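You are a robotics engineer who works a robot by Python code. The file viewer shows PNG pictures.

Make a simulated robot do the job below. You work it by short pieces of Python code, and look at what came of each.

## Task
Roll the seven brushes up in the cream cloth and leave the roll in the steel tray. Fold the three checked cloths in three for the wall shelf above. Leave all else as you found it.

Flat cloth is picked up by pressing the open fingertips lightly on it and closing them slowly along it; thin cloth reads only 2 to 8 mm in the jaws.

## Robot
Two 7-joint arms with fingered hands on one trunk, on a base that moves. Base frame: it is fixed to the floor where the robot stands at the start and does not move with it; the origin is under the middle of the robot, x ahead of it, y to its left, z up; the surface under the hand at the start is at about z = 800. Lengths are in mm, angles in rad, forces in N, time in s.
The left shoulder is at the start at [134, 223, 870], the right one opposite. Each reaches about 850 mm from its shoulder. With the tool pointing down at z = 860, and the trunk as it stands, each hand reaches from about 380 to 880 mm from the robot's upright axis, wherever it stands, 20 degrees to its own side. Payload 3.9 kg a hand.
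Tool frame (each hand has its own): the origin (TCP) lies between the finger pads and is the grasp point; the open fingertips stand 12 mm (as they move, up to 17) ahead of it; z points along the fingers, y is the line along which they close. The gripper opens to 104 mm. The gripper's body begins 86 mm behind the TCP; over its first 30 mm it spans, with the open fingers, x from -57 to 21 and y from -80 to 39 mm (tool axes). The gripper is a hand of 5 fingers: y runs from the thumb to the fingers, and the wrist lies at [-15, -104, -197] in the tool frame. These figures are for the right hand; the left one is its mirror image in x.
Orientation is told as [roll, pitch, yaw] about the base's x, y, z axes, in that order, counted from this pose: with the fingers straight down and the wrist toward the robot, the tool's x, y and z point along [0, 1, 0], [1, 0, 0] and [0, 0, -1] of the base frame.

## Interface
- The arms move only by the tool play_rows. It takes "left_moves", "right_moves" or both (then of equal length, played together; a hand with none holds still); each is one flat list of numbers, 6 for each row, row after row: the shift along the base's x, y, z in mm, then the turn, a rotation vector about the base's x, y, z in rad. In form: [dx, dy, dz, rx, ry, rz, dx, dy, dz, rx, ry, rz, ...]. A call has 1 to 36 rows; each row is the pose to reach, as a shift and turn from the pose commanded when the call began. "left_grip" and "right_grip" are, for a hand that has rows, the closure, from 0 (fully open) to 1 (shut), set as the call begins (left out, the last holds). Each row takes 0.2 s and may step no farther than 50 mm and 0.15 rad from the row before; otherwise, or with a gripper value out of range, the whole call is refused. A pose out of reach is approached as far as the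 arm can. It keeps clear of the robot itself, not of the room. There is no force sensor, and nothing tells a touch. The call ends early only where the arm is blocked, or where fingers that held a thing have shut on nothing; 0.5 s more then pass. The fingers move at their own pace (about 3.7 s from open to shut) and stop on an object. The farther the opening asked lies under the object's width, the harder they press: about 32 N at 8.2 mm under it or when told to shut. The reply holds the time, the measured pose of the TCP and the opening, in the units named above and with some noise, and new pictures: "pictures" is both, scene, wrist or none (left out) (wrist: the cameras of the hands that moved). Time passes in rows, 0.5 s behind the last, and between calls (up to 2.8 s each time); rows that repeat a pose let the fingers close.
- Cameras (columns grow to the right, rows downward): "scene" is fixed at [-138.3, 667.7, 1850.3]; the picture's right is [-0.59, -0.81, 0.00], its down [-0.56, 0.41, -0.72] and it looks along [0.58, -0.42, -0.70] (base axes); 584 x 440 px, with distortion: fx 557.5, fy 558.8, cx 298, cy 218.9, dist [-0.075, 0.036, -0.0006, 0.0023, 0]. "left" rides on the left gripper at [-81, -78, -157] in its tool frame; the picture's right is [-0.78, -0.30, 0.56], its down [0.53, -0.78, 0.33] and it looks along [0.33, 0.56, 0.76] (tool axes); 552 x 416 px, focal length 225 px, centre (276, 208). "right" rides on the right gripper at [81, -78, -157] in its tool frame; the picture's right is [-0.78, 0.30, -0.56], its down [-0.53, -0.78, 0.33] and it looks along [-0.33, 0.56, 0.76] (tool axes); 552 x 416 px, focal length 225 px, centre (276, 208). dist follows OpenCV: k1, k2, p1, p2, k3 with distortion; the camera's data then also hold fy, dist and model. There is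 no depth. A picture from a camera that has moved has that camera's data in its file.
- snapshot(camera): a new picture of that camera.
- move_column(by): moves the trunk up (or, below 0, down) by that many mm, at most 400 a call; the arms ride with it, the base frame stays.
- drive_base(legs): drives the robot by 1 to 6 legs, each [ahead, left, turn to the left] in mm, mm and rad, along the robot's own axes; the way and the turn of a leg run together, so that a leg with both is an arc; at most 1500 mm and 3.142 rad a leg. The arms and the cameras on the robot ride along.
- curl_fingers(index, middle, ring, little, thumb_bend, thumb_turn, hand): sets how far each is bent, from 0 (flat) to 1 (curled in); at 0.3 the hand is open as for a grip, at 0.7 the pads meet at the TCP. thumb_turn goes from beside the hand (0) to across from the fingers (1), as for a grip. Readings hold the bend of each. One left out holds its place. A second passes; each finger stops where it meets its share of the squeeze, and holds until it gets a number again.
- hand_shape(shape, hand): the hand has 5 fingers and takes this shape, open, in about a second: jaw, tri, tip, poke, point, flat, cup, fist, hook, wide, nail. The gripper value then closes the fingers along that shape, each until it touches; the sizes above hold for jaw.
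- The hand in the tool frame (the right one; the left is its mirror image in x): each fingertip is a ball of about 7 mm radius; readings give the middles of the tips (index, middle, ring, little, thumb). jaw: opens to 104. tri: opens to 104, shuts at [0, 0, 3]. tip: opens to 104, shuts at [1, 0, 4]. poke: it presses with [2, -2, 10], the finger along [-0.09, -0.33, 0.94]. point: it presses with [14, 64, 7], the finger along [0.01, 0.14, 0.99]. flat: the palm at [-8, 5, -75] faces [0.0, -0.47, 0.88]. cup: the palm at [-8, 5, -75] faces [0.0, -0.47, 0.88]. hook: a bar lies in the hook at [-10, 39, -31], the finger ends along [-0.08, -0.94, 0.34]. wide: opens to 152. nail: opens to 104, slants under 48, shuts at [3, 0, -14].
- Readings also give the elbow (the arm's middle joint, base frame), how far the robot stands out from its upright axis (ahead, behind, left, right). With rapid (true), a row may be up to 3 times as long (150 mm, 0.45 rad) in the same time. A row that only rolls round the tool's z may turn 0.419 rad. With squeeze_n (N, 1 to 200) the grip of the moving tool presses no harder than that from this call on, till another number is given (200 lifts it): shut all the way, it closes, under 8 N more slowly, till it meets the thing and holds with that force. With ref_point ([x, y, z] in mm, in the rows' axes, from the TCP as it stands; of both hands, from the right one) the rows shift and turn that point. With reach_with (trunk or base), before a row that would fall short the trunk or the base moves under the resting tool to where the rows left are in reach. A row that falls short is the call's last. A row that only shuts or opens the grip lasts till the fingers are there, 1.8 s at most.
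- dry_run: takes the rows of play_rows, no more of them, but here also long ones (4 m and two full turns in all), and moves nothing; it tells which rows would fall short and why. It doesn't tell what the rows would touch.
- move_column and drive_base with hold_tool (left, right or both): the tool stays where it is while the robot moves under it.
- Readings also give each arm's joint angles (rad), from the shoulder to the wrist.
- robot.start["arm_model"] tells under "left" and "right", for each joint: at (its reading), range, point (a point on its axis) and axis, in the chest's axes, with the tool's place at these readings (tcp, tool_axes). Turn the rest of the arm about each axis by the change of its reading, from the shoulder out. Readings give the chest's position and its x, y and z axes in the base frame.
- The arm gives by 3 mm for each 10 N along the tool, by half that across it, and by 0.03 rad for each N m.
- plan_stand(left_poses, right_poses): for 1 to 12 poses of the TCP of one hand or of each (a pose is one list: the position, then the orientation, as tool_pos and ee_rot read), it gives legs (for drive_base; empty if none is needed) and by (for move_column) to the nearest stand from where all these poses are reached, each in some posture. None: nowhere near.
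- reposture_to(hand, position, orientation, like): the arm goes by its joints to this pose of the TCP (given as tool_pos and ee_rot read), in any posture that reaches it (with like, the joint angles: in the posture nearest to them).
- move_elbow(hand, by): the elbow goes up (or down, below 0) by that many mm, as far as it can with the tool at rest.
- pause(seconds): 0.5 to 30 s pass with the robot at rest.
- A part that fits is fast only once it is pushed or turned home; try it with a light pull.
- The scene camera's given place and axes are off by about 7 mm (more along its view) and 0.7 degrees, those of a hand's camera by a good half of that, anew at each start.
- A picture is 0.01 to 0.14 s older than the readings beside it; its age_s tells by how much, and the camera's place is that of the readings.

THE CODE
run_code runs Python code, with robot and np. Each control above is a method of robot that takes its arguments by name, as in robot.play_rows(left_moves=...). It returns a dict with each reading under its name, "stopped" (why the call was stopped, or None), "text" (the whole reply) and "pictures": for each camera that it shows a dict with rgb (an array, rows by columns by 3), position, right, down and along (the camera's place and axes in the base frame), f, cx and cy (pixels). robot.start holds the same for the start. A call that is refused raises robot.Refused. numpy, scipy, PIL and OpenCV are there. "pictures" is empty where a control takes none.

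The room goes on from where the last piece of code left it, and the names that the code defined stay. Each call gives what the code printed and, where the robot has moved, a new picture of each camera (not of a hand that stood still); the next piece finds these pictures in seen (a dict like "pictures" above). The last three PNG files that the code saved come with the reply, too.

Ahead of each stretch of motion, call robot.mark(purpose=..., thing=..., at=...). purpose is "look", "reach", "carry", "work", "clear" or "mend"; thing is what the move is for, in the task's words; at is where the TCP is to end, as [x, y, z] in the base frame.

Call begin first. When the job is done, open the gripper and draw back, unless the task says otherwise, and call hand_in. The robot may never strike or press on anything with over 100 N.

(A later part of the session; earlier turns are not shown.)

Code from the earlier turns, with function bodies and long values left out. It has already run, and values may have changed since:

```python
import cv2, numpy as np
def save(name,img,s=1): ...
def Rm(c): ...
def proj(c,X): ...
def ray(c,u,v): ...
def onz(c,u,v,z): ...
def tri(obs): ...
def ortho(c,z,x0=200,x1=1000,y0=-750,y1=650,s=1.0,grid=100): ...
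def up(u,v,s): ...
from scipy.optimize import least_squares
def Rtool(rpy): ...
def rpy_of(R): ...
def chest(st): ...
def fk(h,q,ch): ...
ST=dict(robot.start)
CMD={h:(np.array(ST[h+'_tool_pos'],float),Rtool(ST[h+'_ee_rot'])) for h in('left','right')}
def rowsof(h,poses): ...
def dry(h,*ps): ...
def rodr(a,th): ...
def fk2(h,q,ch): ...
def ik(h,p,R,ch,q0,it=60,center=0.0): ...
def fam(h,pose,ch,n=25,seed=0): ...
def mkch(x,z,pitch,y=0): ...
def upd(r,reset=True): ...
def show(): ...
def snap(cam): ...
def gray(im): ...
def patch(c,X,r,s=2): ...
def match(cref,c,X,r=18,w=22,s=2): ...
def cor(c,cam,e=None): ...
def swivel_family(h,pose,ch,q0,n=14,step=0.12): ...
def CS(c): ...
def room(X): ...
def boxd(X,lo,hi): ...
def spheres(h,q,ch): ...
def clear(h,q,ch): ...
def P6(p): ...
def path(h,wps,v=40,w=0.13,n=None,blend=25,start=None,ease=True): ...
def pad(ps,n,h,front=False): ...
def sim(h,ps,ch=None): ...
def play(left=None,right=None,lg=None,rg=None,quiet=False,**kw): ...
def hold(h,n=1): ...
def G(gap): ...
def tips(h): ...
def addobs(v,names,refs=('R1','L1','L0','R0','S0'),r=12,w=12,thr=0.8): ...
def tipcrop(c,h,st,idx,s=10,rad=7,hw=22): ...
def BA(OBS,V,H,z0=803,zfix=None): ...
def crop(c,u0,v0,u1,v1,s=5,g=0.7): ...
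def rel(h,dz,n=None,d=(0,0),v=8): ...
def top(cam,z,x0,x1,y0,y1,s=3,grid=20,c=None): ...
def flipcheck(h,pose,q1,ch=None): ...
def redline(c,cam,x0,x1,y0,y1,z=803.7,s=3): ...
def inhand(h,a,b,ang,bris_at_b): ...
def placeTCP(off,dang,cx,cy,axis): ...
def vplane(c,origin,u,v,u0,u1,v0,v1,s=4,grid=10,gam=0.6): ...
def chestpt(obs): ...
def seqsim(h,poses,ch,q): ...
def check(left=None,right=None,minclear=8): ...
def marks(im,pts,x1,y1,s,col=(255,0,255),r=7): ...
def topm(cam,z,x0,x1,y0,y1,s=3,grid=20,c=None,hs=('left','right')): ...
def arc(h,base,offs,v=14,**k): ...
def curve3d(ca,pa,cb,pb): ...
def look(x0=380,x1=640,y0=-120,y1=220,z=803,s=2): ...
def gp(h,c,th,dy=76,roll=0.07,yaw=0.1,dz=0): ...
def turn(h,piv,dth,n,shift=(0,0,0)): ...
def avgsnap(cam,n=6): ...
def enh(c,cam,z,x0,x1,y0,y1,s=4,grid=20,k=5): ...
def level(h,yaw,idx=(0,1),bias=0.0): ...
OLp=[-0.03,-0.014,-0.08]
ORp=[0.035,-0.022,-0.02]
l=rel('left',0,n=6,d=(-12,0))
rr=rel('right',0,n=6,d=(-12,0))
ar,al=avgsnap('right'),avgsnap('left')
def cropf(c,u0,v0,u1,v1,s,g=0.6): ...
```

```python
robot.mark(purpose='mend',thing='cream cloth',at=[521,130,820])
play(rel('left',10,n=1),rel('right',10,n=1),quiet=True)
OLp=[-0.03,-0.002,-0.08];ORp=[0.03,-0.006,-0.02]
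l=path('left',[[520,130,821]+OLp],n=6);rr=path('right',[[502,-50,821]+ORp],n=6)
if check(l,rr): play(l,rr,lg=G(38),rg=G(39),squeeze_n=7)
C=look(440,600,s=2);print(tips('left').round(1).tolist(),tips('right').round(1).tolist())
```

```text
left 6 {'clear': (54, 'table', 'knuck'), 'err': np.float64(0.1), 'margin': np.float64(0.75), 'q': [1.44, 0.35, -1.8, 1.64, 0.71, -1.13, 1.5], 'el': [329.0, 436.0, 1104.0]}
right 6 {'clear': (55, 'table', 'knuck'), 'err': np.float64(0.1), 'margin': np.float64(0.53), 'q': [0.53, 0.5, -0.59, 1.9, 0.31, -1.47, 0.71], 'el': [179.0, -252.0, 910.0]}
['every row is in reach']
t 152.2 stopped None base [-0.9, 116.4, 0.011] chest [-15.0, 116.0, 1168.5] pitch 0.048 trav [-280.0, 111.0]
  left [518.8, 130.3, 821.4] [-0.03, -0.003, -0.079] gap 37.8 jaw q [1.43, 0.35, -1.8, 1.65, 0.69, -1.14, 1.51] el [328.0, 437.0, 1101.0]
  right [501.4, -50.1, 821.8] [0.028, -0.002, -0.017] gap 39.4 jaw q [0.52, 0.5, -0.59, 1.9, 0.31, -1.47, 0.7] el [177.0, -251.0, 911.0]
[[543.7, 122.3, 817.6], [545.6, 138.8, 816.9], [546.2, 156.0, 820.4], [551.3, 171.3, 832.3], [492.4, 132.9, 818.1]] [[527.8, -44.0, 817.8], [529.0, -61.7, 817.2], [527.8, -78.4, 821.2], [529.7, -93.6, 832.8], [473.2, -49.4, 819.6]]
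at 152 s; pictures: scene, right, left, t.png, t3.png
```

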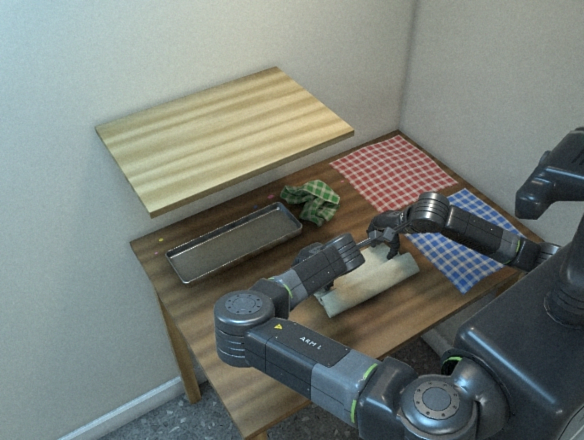

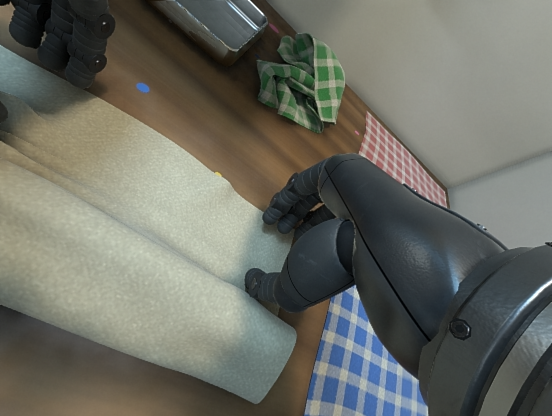

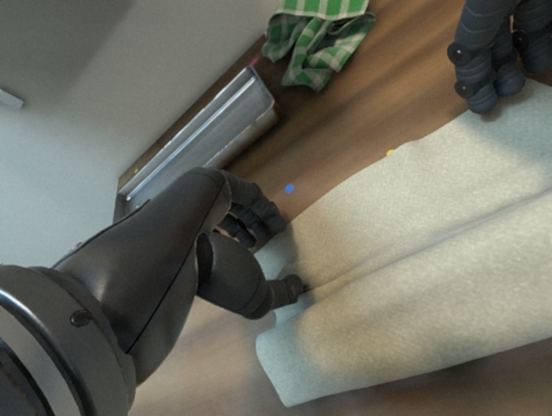

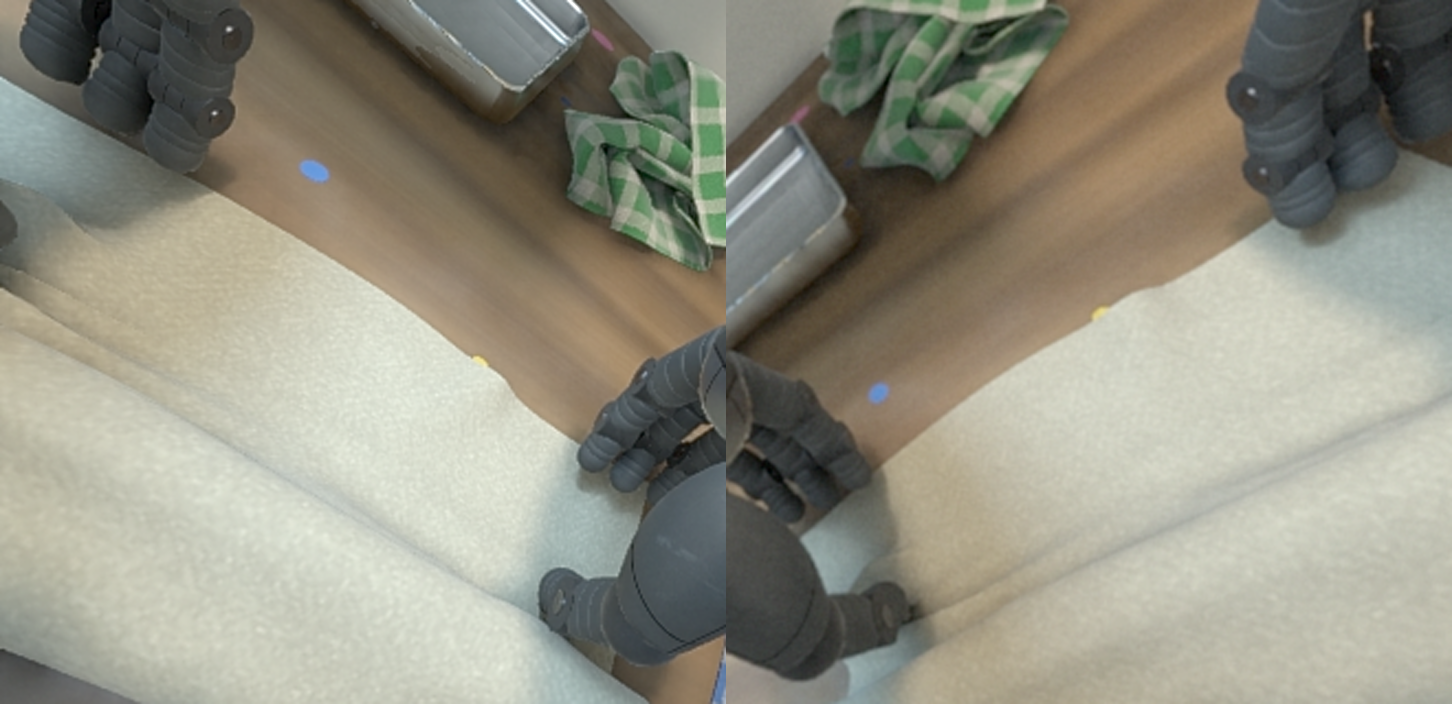

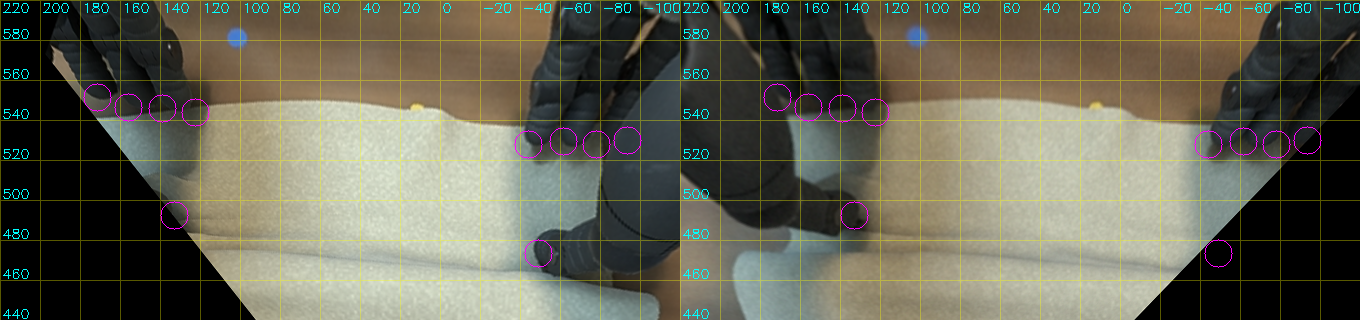

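```python
ORp=[0.03,-0.016,-0.02]
robot.mark(purpose='mend',thing='cream cloth',at=[505.5,-48,811])
play(None,path('right',[[505.5,-48,817]+ORp,[505.5,-48,811]+ORp],v=[6,3]),quiet=True)
print(ST['right_tool_pos'],ST['right_ee_rot'],tips('right').round(1).tolist(),ST['time_s'])
robot.mark(purpose='work',thing='cream cloth',at=[505.5,-48,811])
play(None,hold('right',2),rg=1,squeeze_n=5)
print(tips('right').round(1).tolist())
if ST['right_finger_gap']>3: play(None,hold('right',4));print(tips('right').round(1).tolist())
C=look(440,600,s=2)
```

```text
[505.0, -47.6, 812.8] [0.031, -0.014, -0.018] [[531.5, -41.5, 809.2], [532.7, -59.3, 808.5], [531.4, -76.0, 812.4], [533.2, -91.2, 824.0], [476.8, -46.8, 810.2]] 153.3
t 155.9 stopped None base [-0.9, 116.4, 0.011] chest [-15.3, 116.3, 1168.5] pitch 0.048 trav [-280.0, 111.0]
  left [518.7, 130.6, 821.2] [-0.03, -0.003, -0.079] gap 37.8 jaw q [1.43, 0.35, -1.8, 1.65, 0.69, -1.14, 1.51] el [328.0, 437.0, 1101.0]
  right [505.1, -47.3, 813.0] [0.031, -0.012, -0.017] gap 0.0 jaw q [0.51, 0.49, -0.6, 1.88, 0.29, -1.43, 0.71] el [175.0, -248.0, 908.0]
[[506.4, -41.2, 810.2], [503.8, -58.2, 808.7], [504.9, -75.7, 811.7], [505.6, -90.3, 823.0], [498.1, -47.5, 809.0]]
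at 156 s; pictures: scene, right, t.png, t3.png
```

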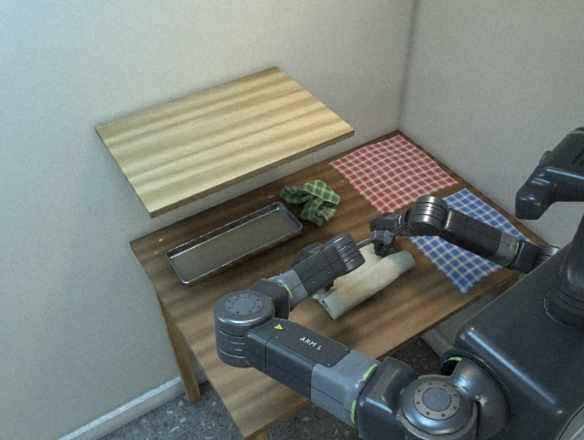

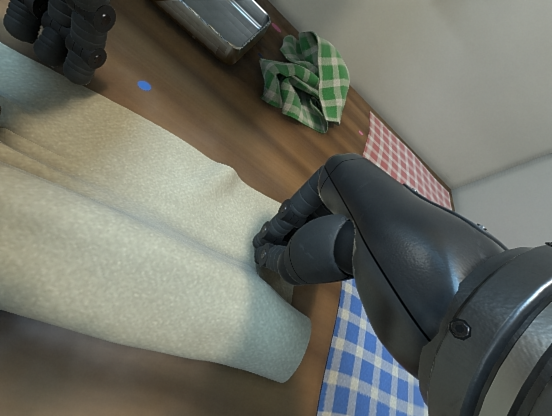

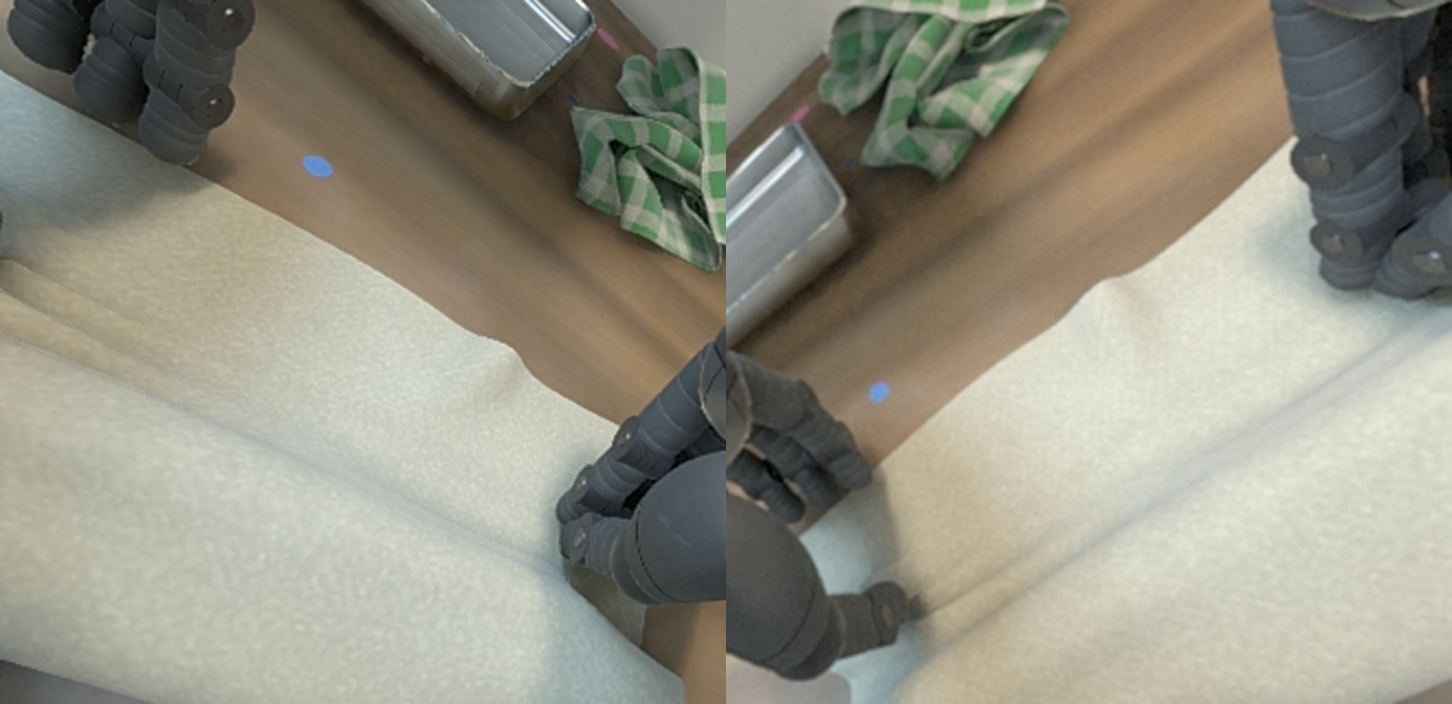

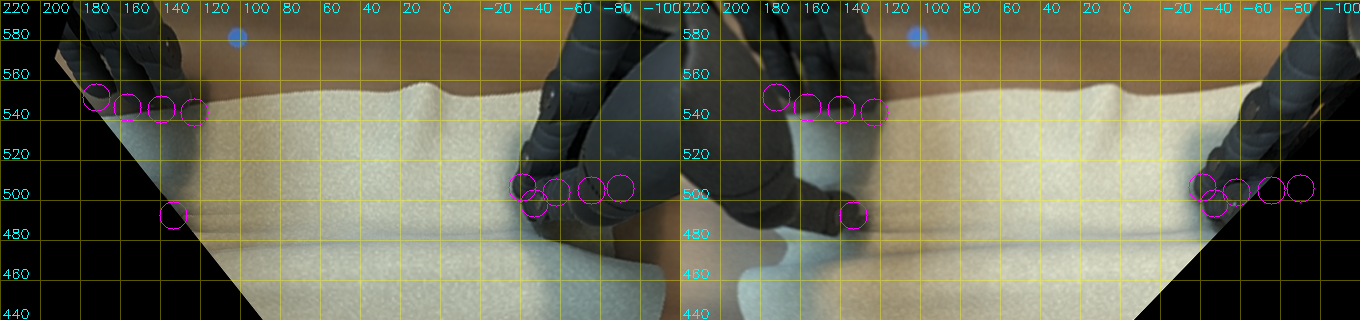

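```python
robot.mark(purpose='mend',thing='cream cloth',at=[521,-46,812])
ORp=[0.03,0.055,0.0]
rr=rel('right',9,n=1);rr+=path('right',[[522,-46,821]+ORp],n=7,start=rr[-1])
play(None,rr,rg=G(40),squeeze_n=7,quiet=True)
T=tips('right');dz=T[:2,2].min()-808.8+2.5;print(T.round(1).tolist(),dz)
play(None,rel('right',-dz,n=3),quiet=True)
print(ST['right_tool_pos'],CMD['right'][0],ST['right_ee_rot'],tips('right').round(1).tolist())
robot.mark(purpose='work',thing='cream cloth',at=[503,-46,811])
rr=rel('right',-1,n=10,d=(-19,0))
play(None,rr+[rr[-1]],rg=1,squeeze_n=6)
print(tips('right').round(1).tolist())
C=look(440,600,s=2)
```

```text
[[548.5, -39.7, 816.4], [548.0, -56.4, 815.9], [549.1, -72.2, 818.7], [552.9, -89.4, 830.3], [492.4, -46.2, 819.8]] 9.597338788780803
[521.5, -45.6, 813.6] [522.         -46.         811.40266121] [0.03, 0.052, 0.002] [[548.8, -39.4, 808.6], [548.3, -56.1, 808.0], [549.3, -71.9, 810.8], [553.1, -89.2, 822.4], [492.6, -45.9, 811.7]]
t 160.9 stopped None base [-0.9, 116.4, 0.011] chest [-15.3, 116.1, 1168.6] pitch 0.048 trav [-280.0, 111.0]
  left [518.7, 130.5, 821.3] [-0.03, -0.003, -0.079] gap 37.8 jaw q [1.43, 0.35, -1.8, 1.65, 0.69, -1.14, 1.51] el [328.0, 437.0, 1101.0]
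  right [503.8, -45.9, 813.1] [0.03, 0.051, 0.002] gap 0.0 jaw q [0.56, 0.48, -0.6, 1.84, 0.35, -1.47, 0.68] el [186.0, -247.0, 914.0]
[[510.1, -39.3, 807.5], [506.7, -56.4, 808.1], [503.5, -73.4, 812.0], [506.1, -88.4, 824.2], [497.4, -45.4, 809.3]]
at 161 s; pictures: scene, right, t.png, t3.png
```

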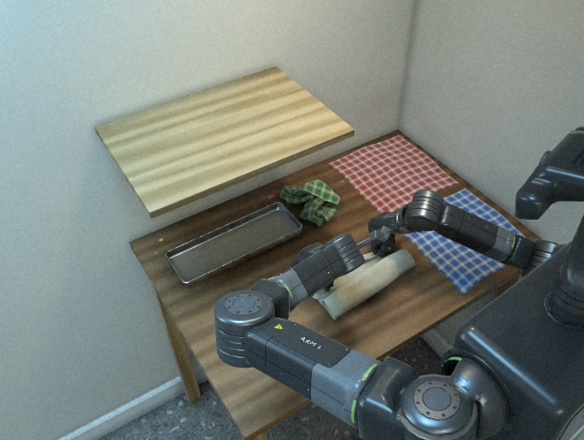

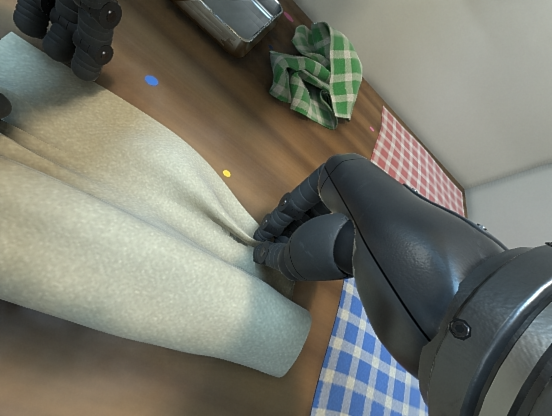

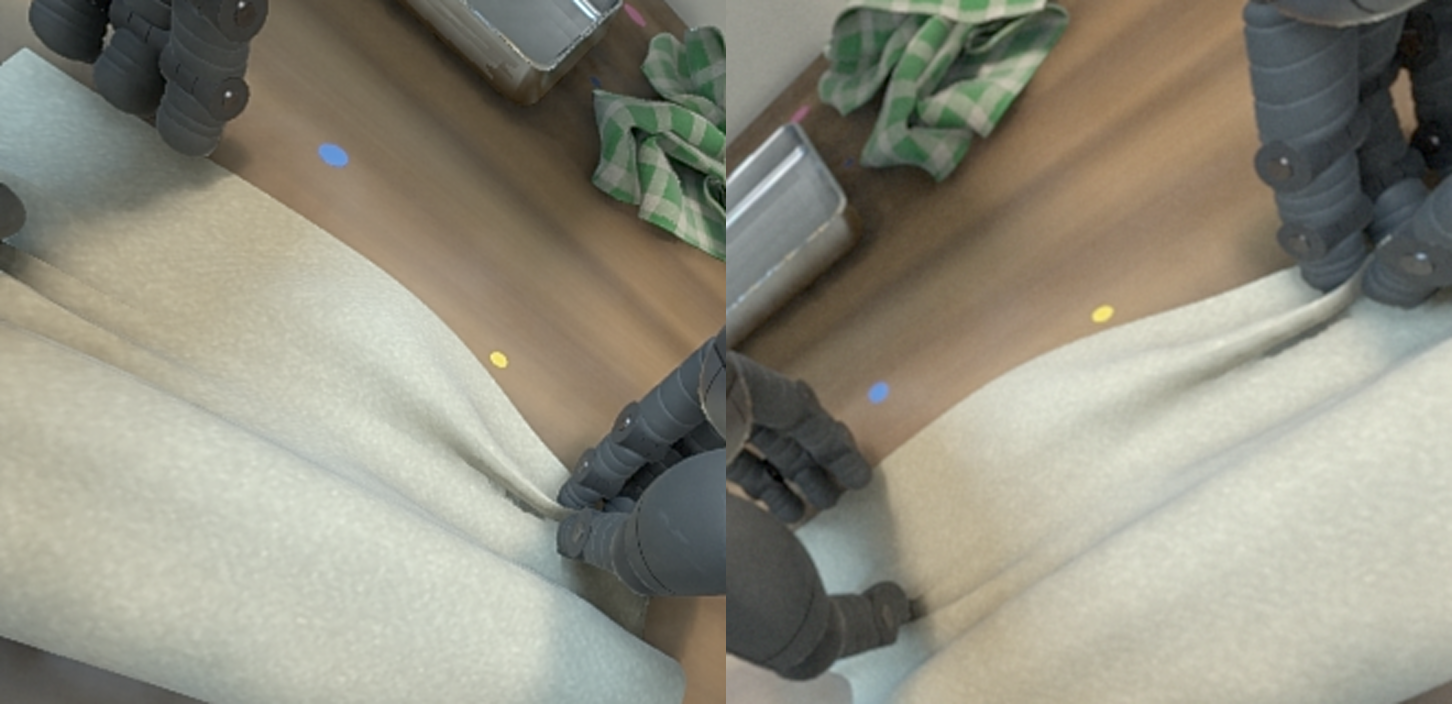

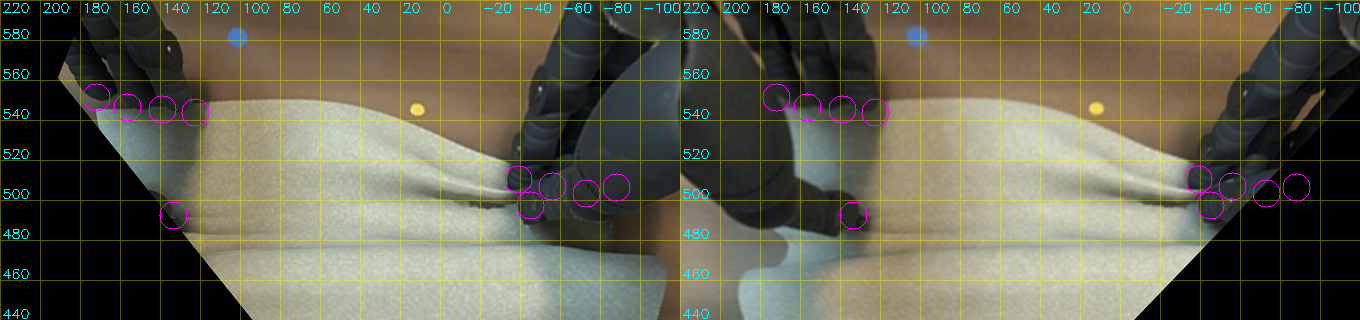

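```python
OLp=[-0.035,0.055,-0.2]
robot.mark(purpose='reach',thing='cream cloth',at=[521.5,114,811.5])
l=path('left',[[521.5,114,822]+OLp],n=4);rr=path('right',[[504,-46,819,0.08,0.05,0.15]],n=4)
if check(l,rr):
    play(l,None if False else rr,lg=G(35),quiet=True)
    T=tips('left');dz=T[:2,2].min()-808.3+2.5;print(T.round(1).tolist(),dz)
    play(rel('left',-dz,n=3),quiet=True,squeeze_n=6)
    print(ST['left_tool_pos'],CMD['left'][0],ST['left_ee_rot'],tips('left').round(1).tolist())
    robot.mark(purpose='work',thing='cream cloth',at=[505,117,811])
    l=rel('left',-1,n=9,d=(-15.5,2.5))
    play(l+[l[-1]],lg=1,squeeze_n=6)
    print(tips('left').round(1).tolist())
    C=look(440,600,s=2)
```

```text
left 4 {'clear': (56, 'table', 'knuck'), 'err': np.float64(0.2), 'margin': np.float64(0.72), 'q': [1.46, 0.32, -1.79, 1.57, 0.83, -1.05, 1.33], 'el': [332.0, 427.0, 1109.0]}
right 4 {'clear': (46, 'table', 'knuck'), 'err': np.float64(0.2), 'margin': np.float64(0.54), 'q': [0.56, 0.53, -0.57, 1.84, 0.52, -1.4, 0.54], 'el': [185.0, -262.0, 921.0]}
['every row is in reach']
[[543.1, 102.9, 817.7], [547.1, 119.2, 817.0], [551.2, 135.9, 820.1], [556.4, 150.8, 832.5], [496.5, 118.5, 820.2]] 11.15011454041803
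[521.3, 113.5, 813.1] [521.5        114.         810.84988546] [-0.035, 0.047, -0.201] [[543.4, 102.7, 808.3], [546.5, 119.1, 808.1], [551.6, 135.7, 810.7], [556.6, 150.6, 823.1], [496.8, 118.3, 810.6]]
t 165.2 stopped None base [-0.9, 116.4, 0.011] chest [-15.6, 116.0, 1169.7] pitch 0.047 trav [-280.0, 111.0]
  left [506.3, 115.9, 812.9] [-0.037, 0.045, -0.202] gap 0.0 jaw q [1.43, 0.34, -1.81, 1.63, 0.76, -1.06, 1.39] el [329.0, 433.0, 1101.0]
  right [503.1, -45.7, 819.7] [0.08, 0.049, 0.152] gap 0.0 jaw q [0.55, 0.53, -0.57, 1.84, 0.51, -1.39, 0.54] el [182.0, -261.0, 921.0]
[[508.8, 108.9, 807.2], [511.0, 126.1, 808.9], [511.0, 142.9, 811.0], [517.0, 156.2, 823.3], [500.3, 117.2, 808.9]]
at 165 s; pictures: scene, right, left, t.png, t3.png
```

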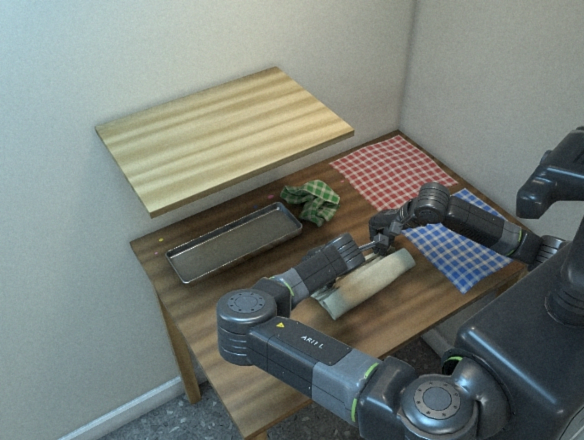

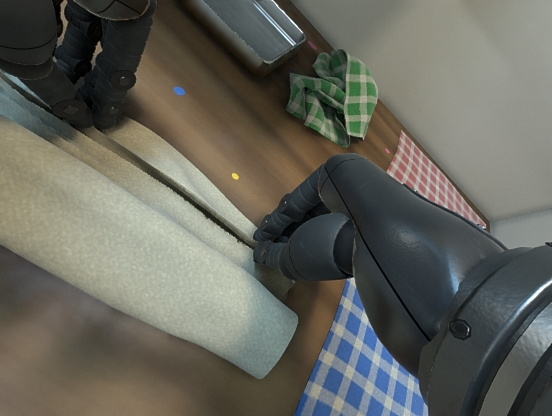

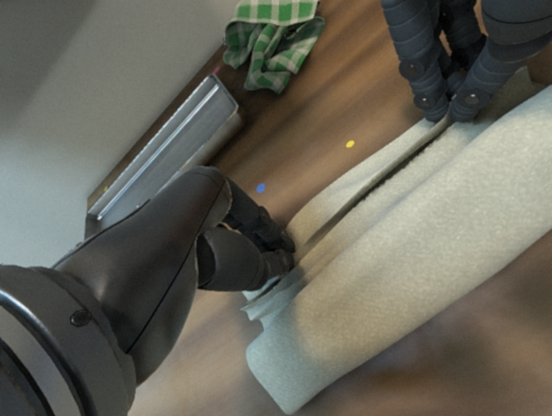

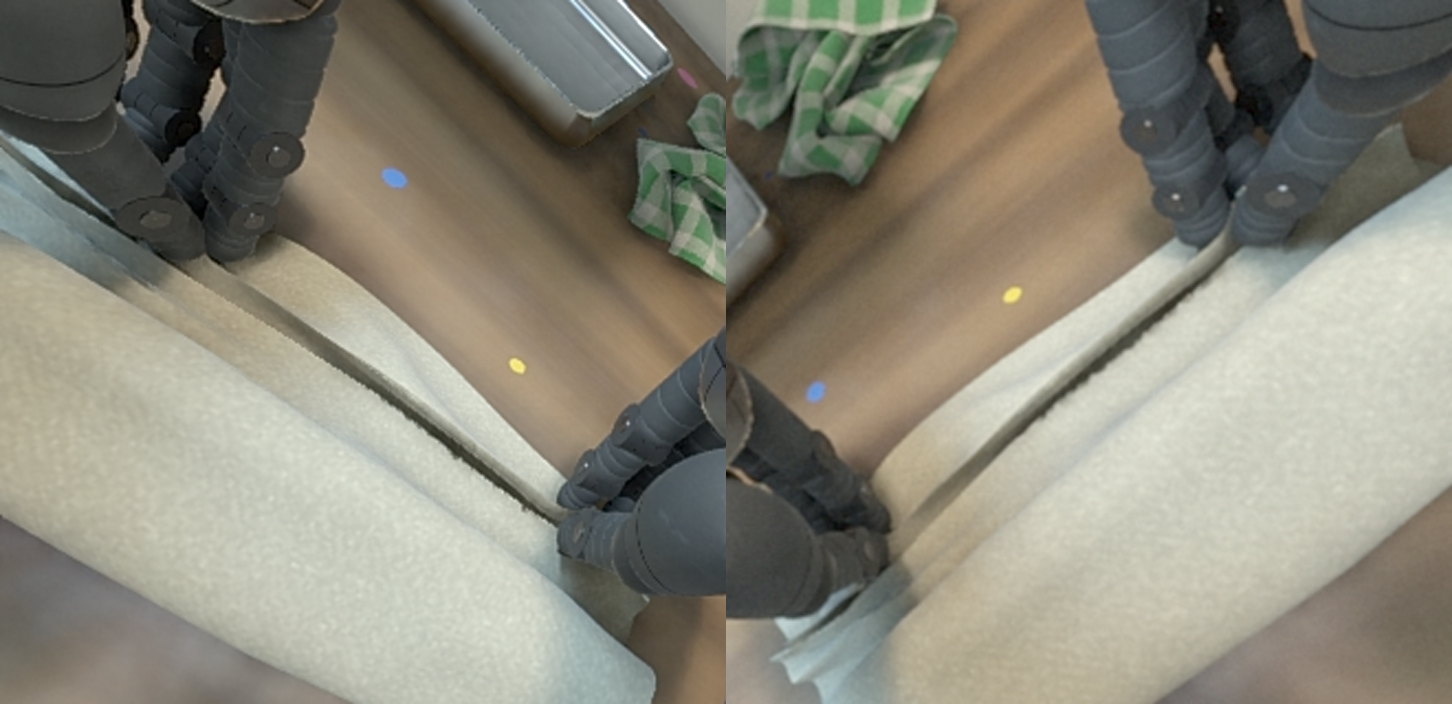

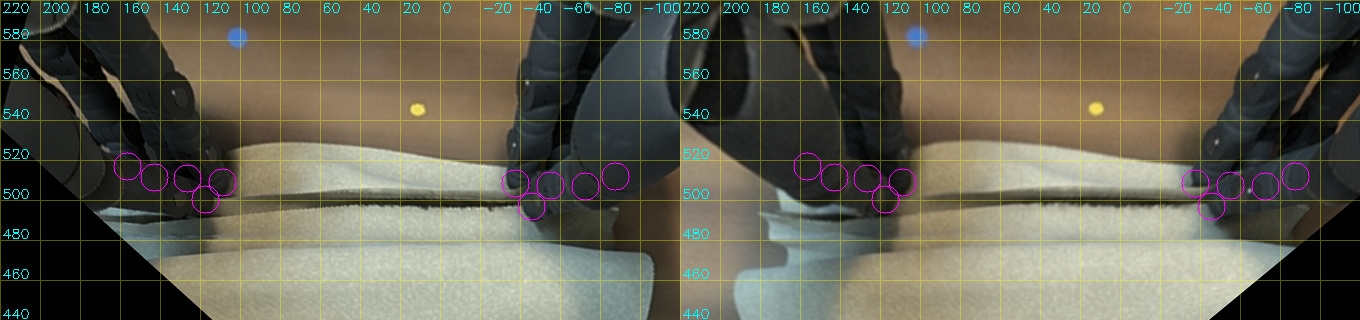

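```python
RL,RR=CMD['left'][1],CMD['right'][1]
yl,yr=116,-46
def arc2(pts,n=None,v=11):
    l=path('left',[(np.array([x+1,yl,z]),RL) for x,z in pts],v=v,n=n);rr=path('right',[(np.array([x,yr,z+1]),RR) for x,z in pts],n=len(l));return l,rr
robot.mark(purpose='work',thing='cream cloth',at=[456,116,876])
l,rr=arc2([(501,826),(490,845),(472,864),(455,876)],v=10)
if check(l,rr): play(l,rr,squeeze_n=15)
C=look(360,560,s=2)
```

```text
left 11 {'clear': (48, 'table', 'knuck'), 'err': np.float64(0.2), 'margin': np.float64(0.63), 'q': [1.54, 0.4, -1.76, 1.89, 0.84, -1.24, 1.47], 'el': [328.0, 450.0, 1138.0]}
right 11 {'clear': (56, 'table', 'knuck'), 'err': np.float64(0.2), 'margin': np.float64(0.41), 'q': [0.56, 0.59, -0.52, 2.09, 0.57, -1.6, 0.63], 'el': [180.0, -279.0, 930.0]}
['every row is in reach']
t 168.0 stopped None base [-0.9, 116.4, 0.011] chest [-15.5, 115.9, 1169.7] pitch 0.047 trav [-280.0, 111.0]
  left [455.7, 116.0, 875.9] [-0.035, 0.051, -0.201] gap 0.0 jaw q [1.53, 0.4, -1.76, 1.89, 0.82, -1.24, 1.48] el [328.0, 452.0, 1134.0]
  right [454.3, -46.5, 877.7] [0.082, 0.049, 0.15] gap 0.0 jaw q [0.55, 0.59, -0.52, 2.09, 0.57, -1.59, 0.63] el [176.0, -279.0, 930.0]
at 168 s; pictures: scene, right, left, t.png, t3.png
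```

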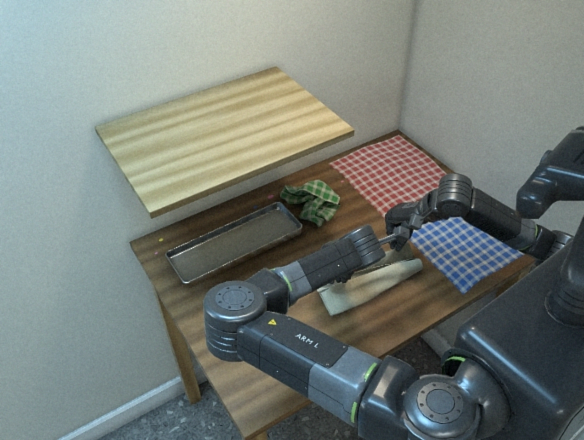

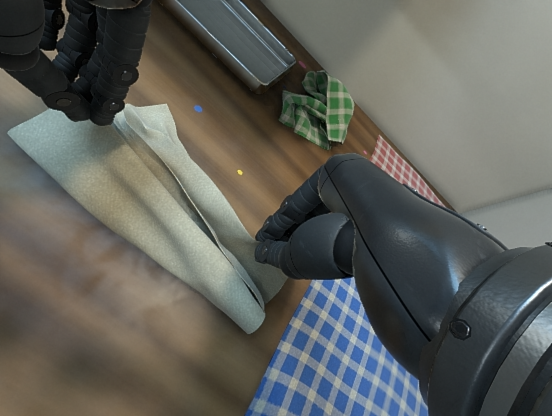

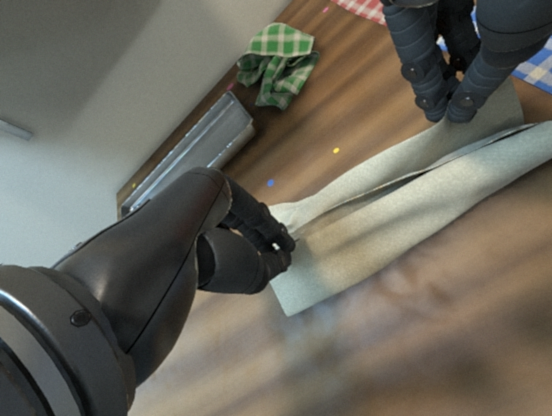

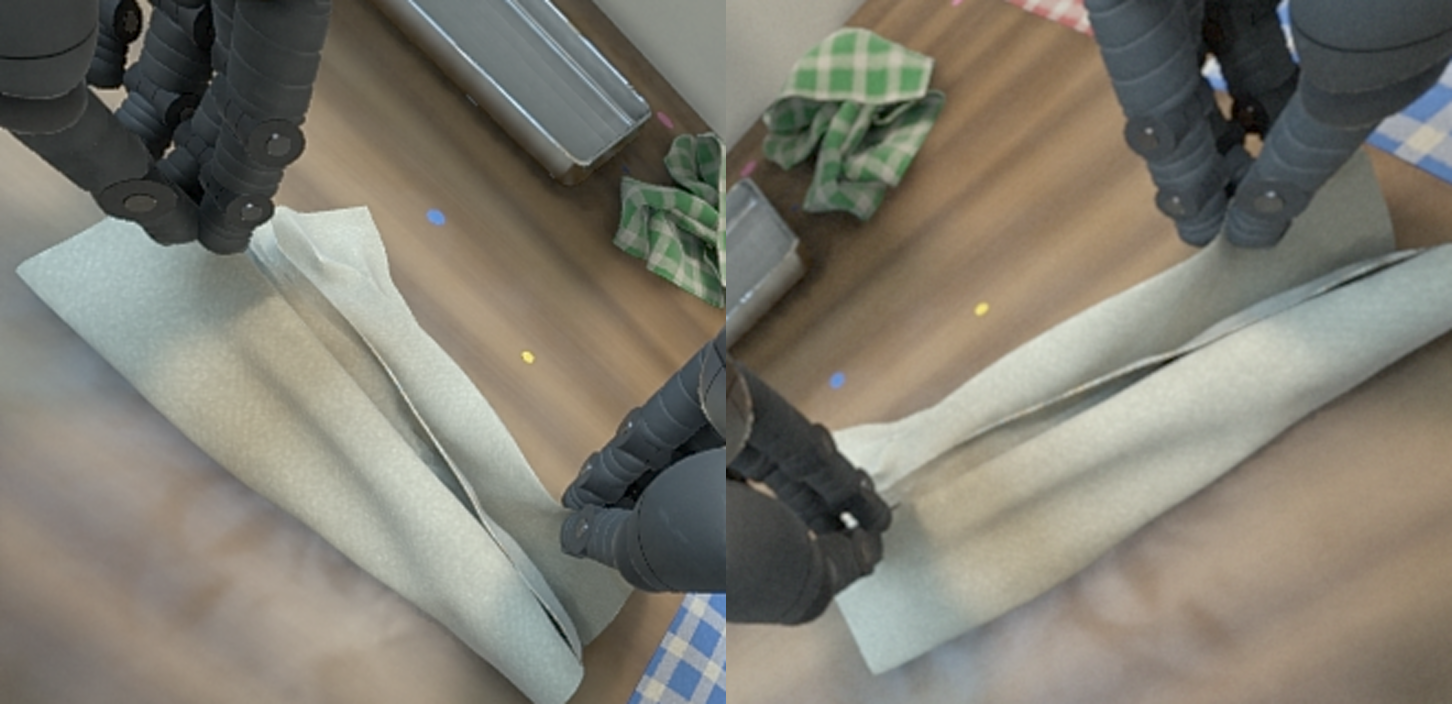

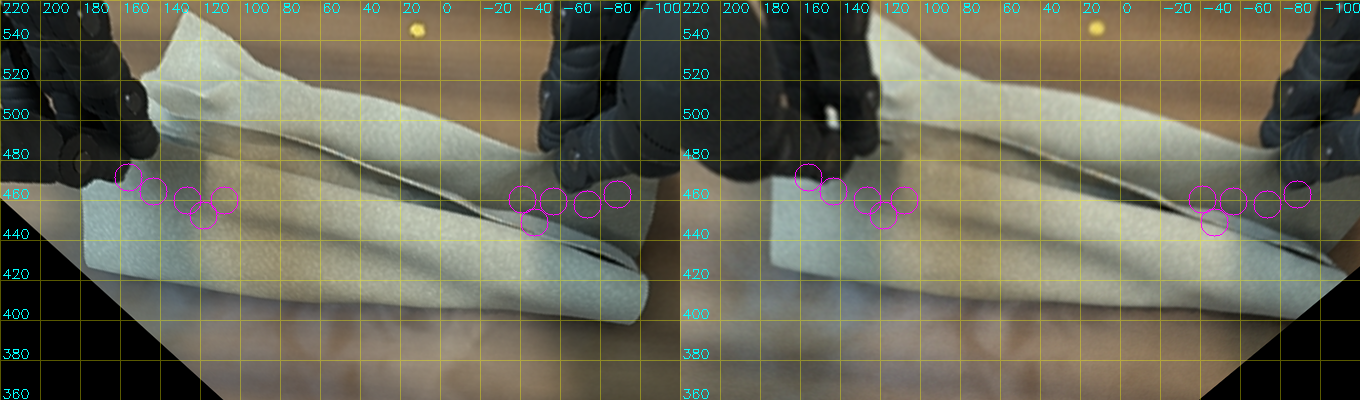

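```python
ar,al=avgsnap('right'),avgsnap('left');cr,cl=cor(ar,'right'),cor(al,'left')
save('t.png',np.hstack([cropf(ar,100,80,280,290,4,1.0),cropf(al,270,90,460,300,4,1.0)]))
print('cams',cr['position'],cl['position'])
for z in(803,820,835,850):
    print(z,[onz(cr,u/2.2,10+v/2.2,z).round().tolist() for u,v in((370,208),(388,270),(418,325),(470,383),(510,440))],'\n   ',[onz(cl,220+(u-726)/2.2,10+v/2.2,z).round().tolist() for u,v in((840,428),(900,420),(960,392),(1020,345),(1100,305))])
```

```text
cams [ 376.03629034    3.52276689 1039.66989256] [ 375.1797601    56.89346626 1039.02524888]
803 [[556.0, 125.0, 803.0], [532.0, 94.0, 803.0], [517.0, 64.0, 803.0], [508.0, 25.0, 803.0], [496.0, -10.0, 803.0]] 
    [[552.0, 118.0, 803.0], [527.0, 86.0, 803.0], [514.0, 52.0, 803.0], [511.0, 13.0, 803.0], [498.0, -26.0, 803.0]]
820 [[543.0, 116.0, 820.0], [521.0, 88.0, 820.0], [507.0, 60.0, 820.0], [499.0, 23.0, 820.0], [487.0, -9.0, 820.0]] 
    [[539.0, 114.0, 820.0], [516.0, 84.0, 820.0], [504.0, 52.0, 820.0], [502.0, 16.0, 820.0], [489.0, -20.0, 820.0]]
835 [[532.0, 109.0, 835.0], [511.0, 82.0, 835.0], [498.0, 56.0, 835.0], [490.0, 22.0, 835.0], [480.0, -8.0, 835.0]] 
    [[528.0, 110.0, 835.0], [506.0, 82.0, 835.0], [495.0, 52.0, 835.0], [493.0, 19.0, 835.0], [482.0, -14.0, 835.0]]
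850 [[520.0, 101.0, 850.0], [501.0, 76.0, 850.0], [489.0, 52.0, 850.0], [482.0, 21.0, 850.0], [472.0, -7.0, 850.0]] 
    [[517.0, 106.0, 850.0], [497.0, 80.0, 850.0], [487.0, 53.0, 850.0], [484.0, 22.0, 850.0], [474.0, -9.0, 850.0]]
at 168 s; pictures: t.png
```

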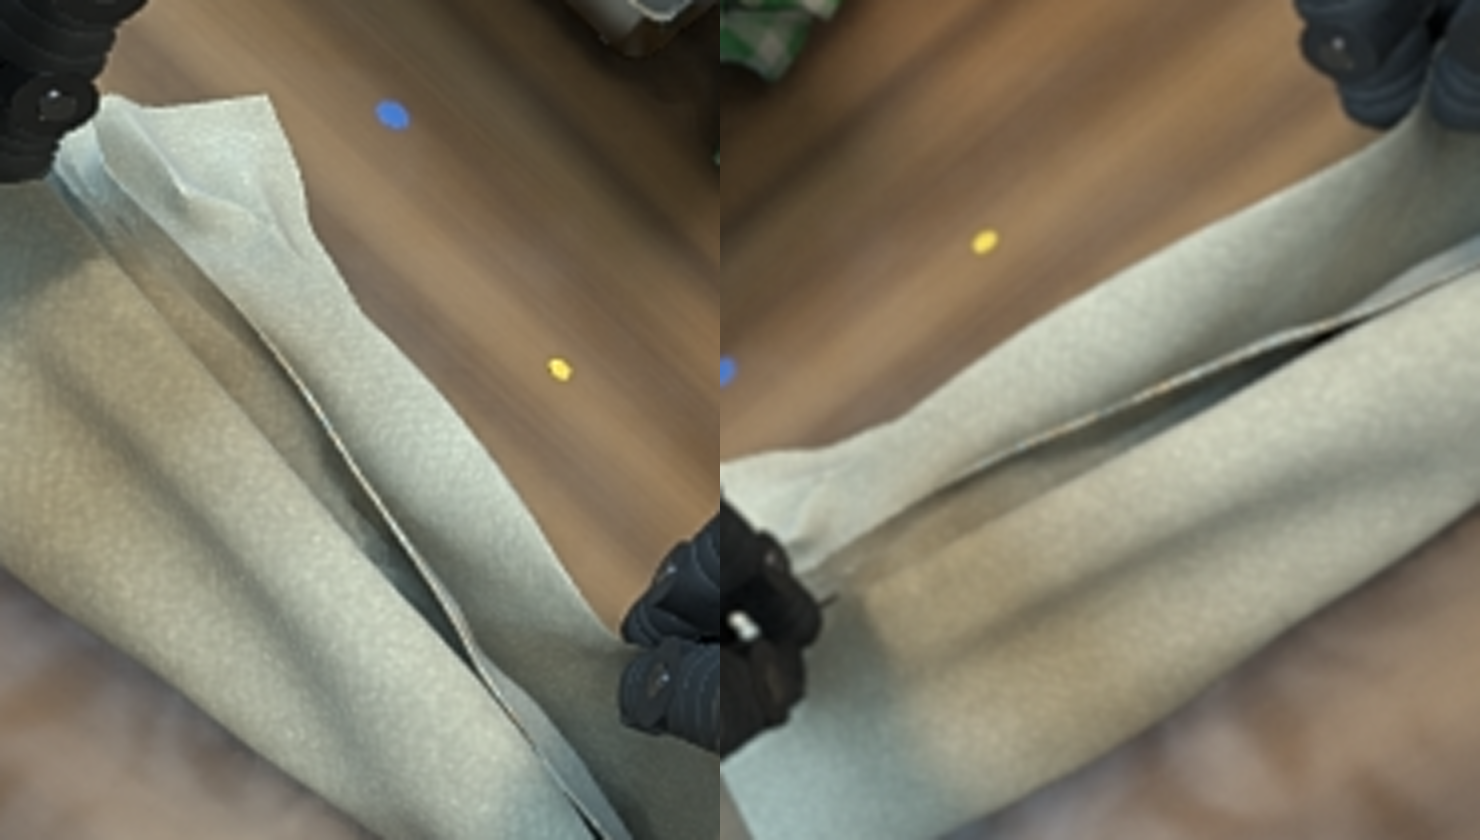

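```python
OLp=[-0.035,0.045,-0.3]
robot.mark(purpose='mend',thing='cream cloth',at=[527.5,100,811.5])
l=path('left',[[505,104,868]+OLp,[527.5,100,845]+OLp,[527.5,100,822]+OLp],v=[16,12,10])
if check(l):
    play(l,lg=G(37),quiet=True)
    T=tips('left');dz=T[:2,2].min()-807.5+1;print(T.round(1).tolist(),dz)
    play(rel('left',-dz,n=3),quiet=True,squeeze_n=6)
    print(ST['left_tool_pos'],CMD['left'][0],ST['left_ee_rot'],tips('left').round(1).tolist())
    C=look(420,600,s=2)
```

```text
left 10 {'clear': (56, 'table', 'knuck'), 'err': np.float64(0.3), 'margin': np.float64(0.66), 'q': [1.45, 0.3, -1.79, 1.52, 0.85, -0.98, 1.21], 'el': [334.0, 419.0, 1108.0]}
['every row is in reach']
[[550.1, 86.3, 817.2], [554.6, 102.9, 817.3], [559.0, 118.2, 819.7], [566.1, 132.5, 831.7], [500.9, 107.2, 819.5]] 10.706058238101264
[526.6, 99.9, 813.3] [527.5        100.         811.29394176] [-0.039, 0.04, -0.298] [[550.1, 86.5, 808.4], [553.4, 103.3, 808.3], [559.0, 118.5, 810.8], [566.1, 132.8, 822.8], [500.9, 107.5, 810.6]]
at 171 s; pictures: scene, left, t.png, t3.png
```

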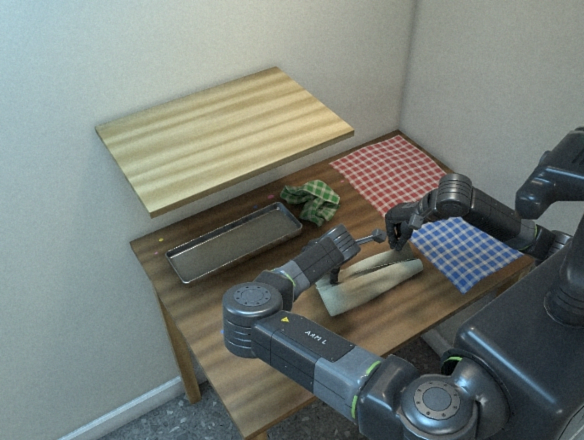

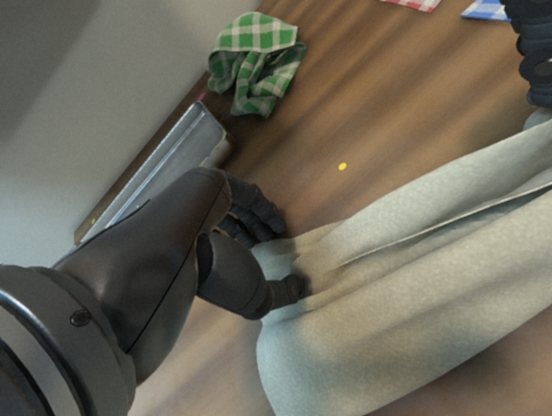

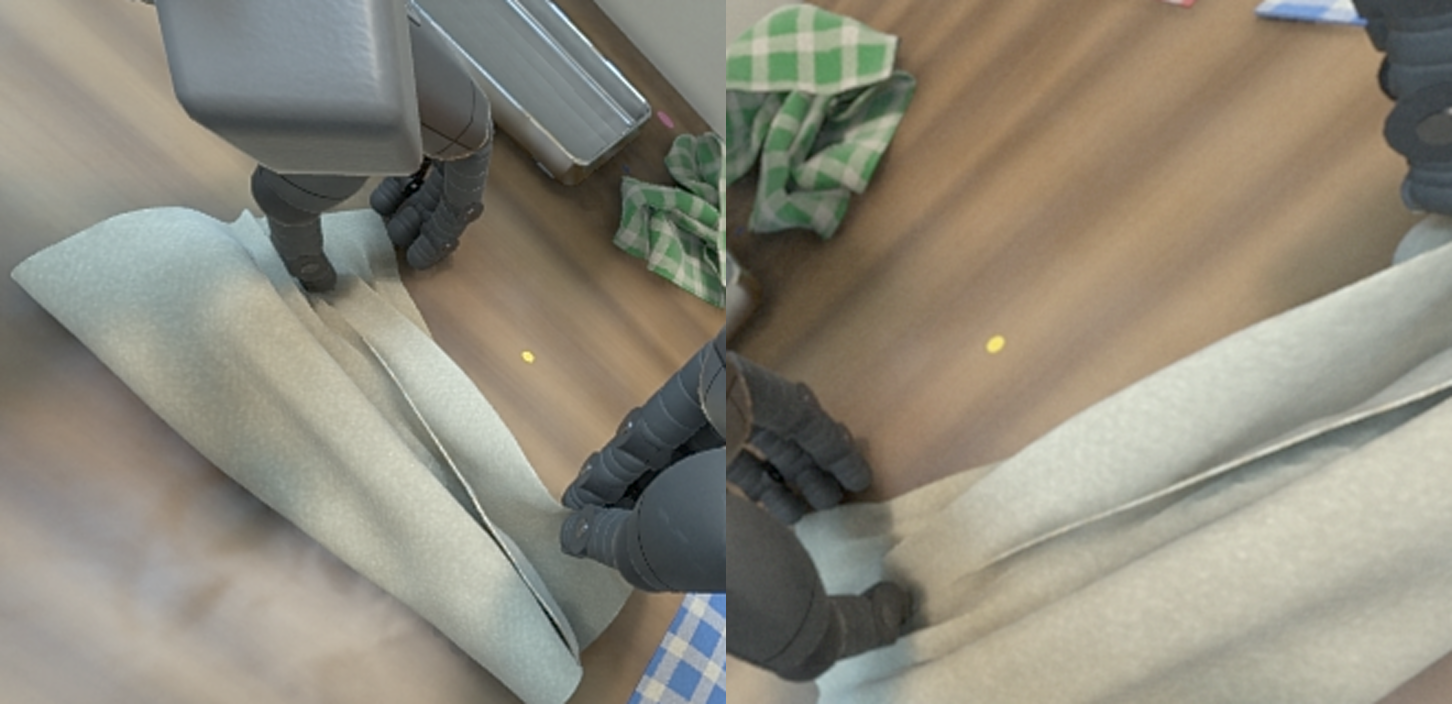

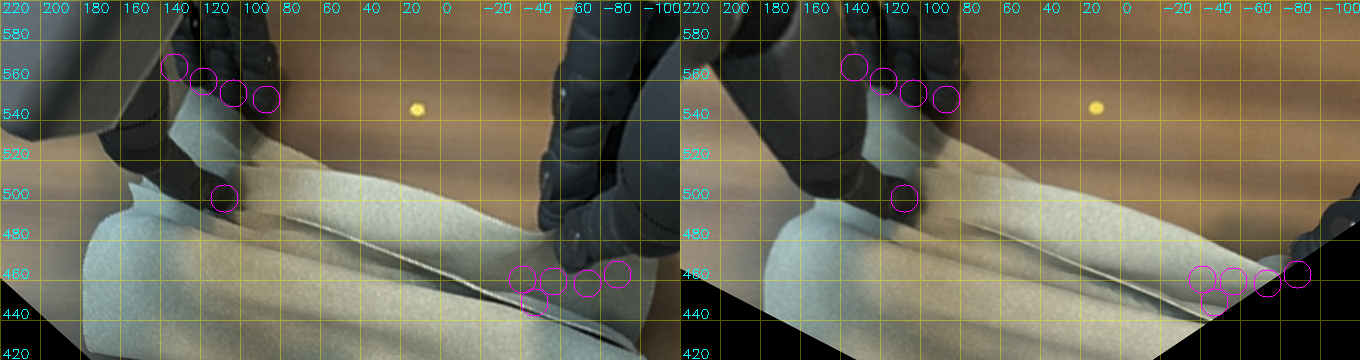

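```python
robot.mark(purpose='work',thing='cream cloth',at=[512.5,104.5,810.5])
l=path('left',[[527.5,100,811,-0.035,0.065,-0.3]],n=1)
l+=path('left',[[512.5,104.5,810.3,-0.035,0.075,-0.3]],n=8,start=l[-1],ease=False)
play(l+[l[-1]]*2,lg=1,squeeze_n=6)
def pinchd(h):
    T=np.array(ST[h+'_fingertips']);return np.linalg.norm(T[:2]-T[4],axis=1).round(1)
print(tips('left').round(1).tolist(),pinchd('left'),pinchd('right'))
C=look(420,600,s=2)
```

```text
t 173.6 stopped None base [-0.9, 116.4, 0.011] chest [-15.2, 115.9, 1168.2] pitch 0.048 trav [-280.0, 111.0]
  left [512.8, 104.4, 812.4] [-0.04, 0.072, -0.299] gap 0.0 jaw q [1.44, 0.31, -1.81, 1.56, 0.85, -0.99, 1.24] el [332.0, 425.0, 1102.0]
  right [454.3, -46.3, 877.6] [0.082, 0.049, 0.152] gap 0.0 jaw q [0.55, 0.59, -0.52, 2.1, 0.57, -1.6, 0.63] el [177.0, -279.0, 929.0]
[[514.3, 96.7, 807.8], [517.4, 115.0, 808.0], [520.7, 131.6, 811.8], [527.5, 144.2, 822.9], [504.0, 106.9, 809.4]] [14.5 15.7] [12.9 14.7]
at 174 s; pictures: scene, left, t.png, t3.png
```

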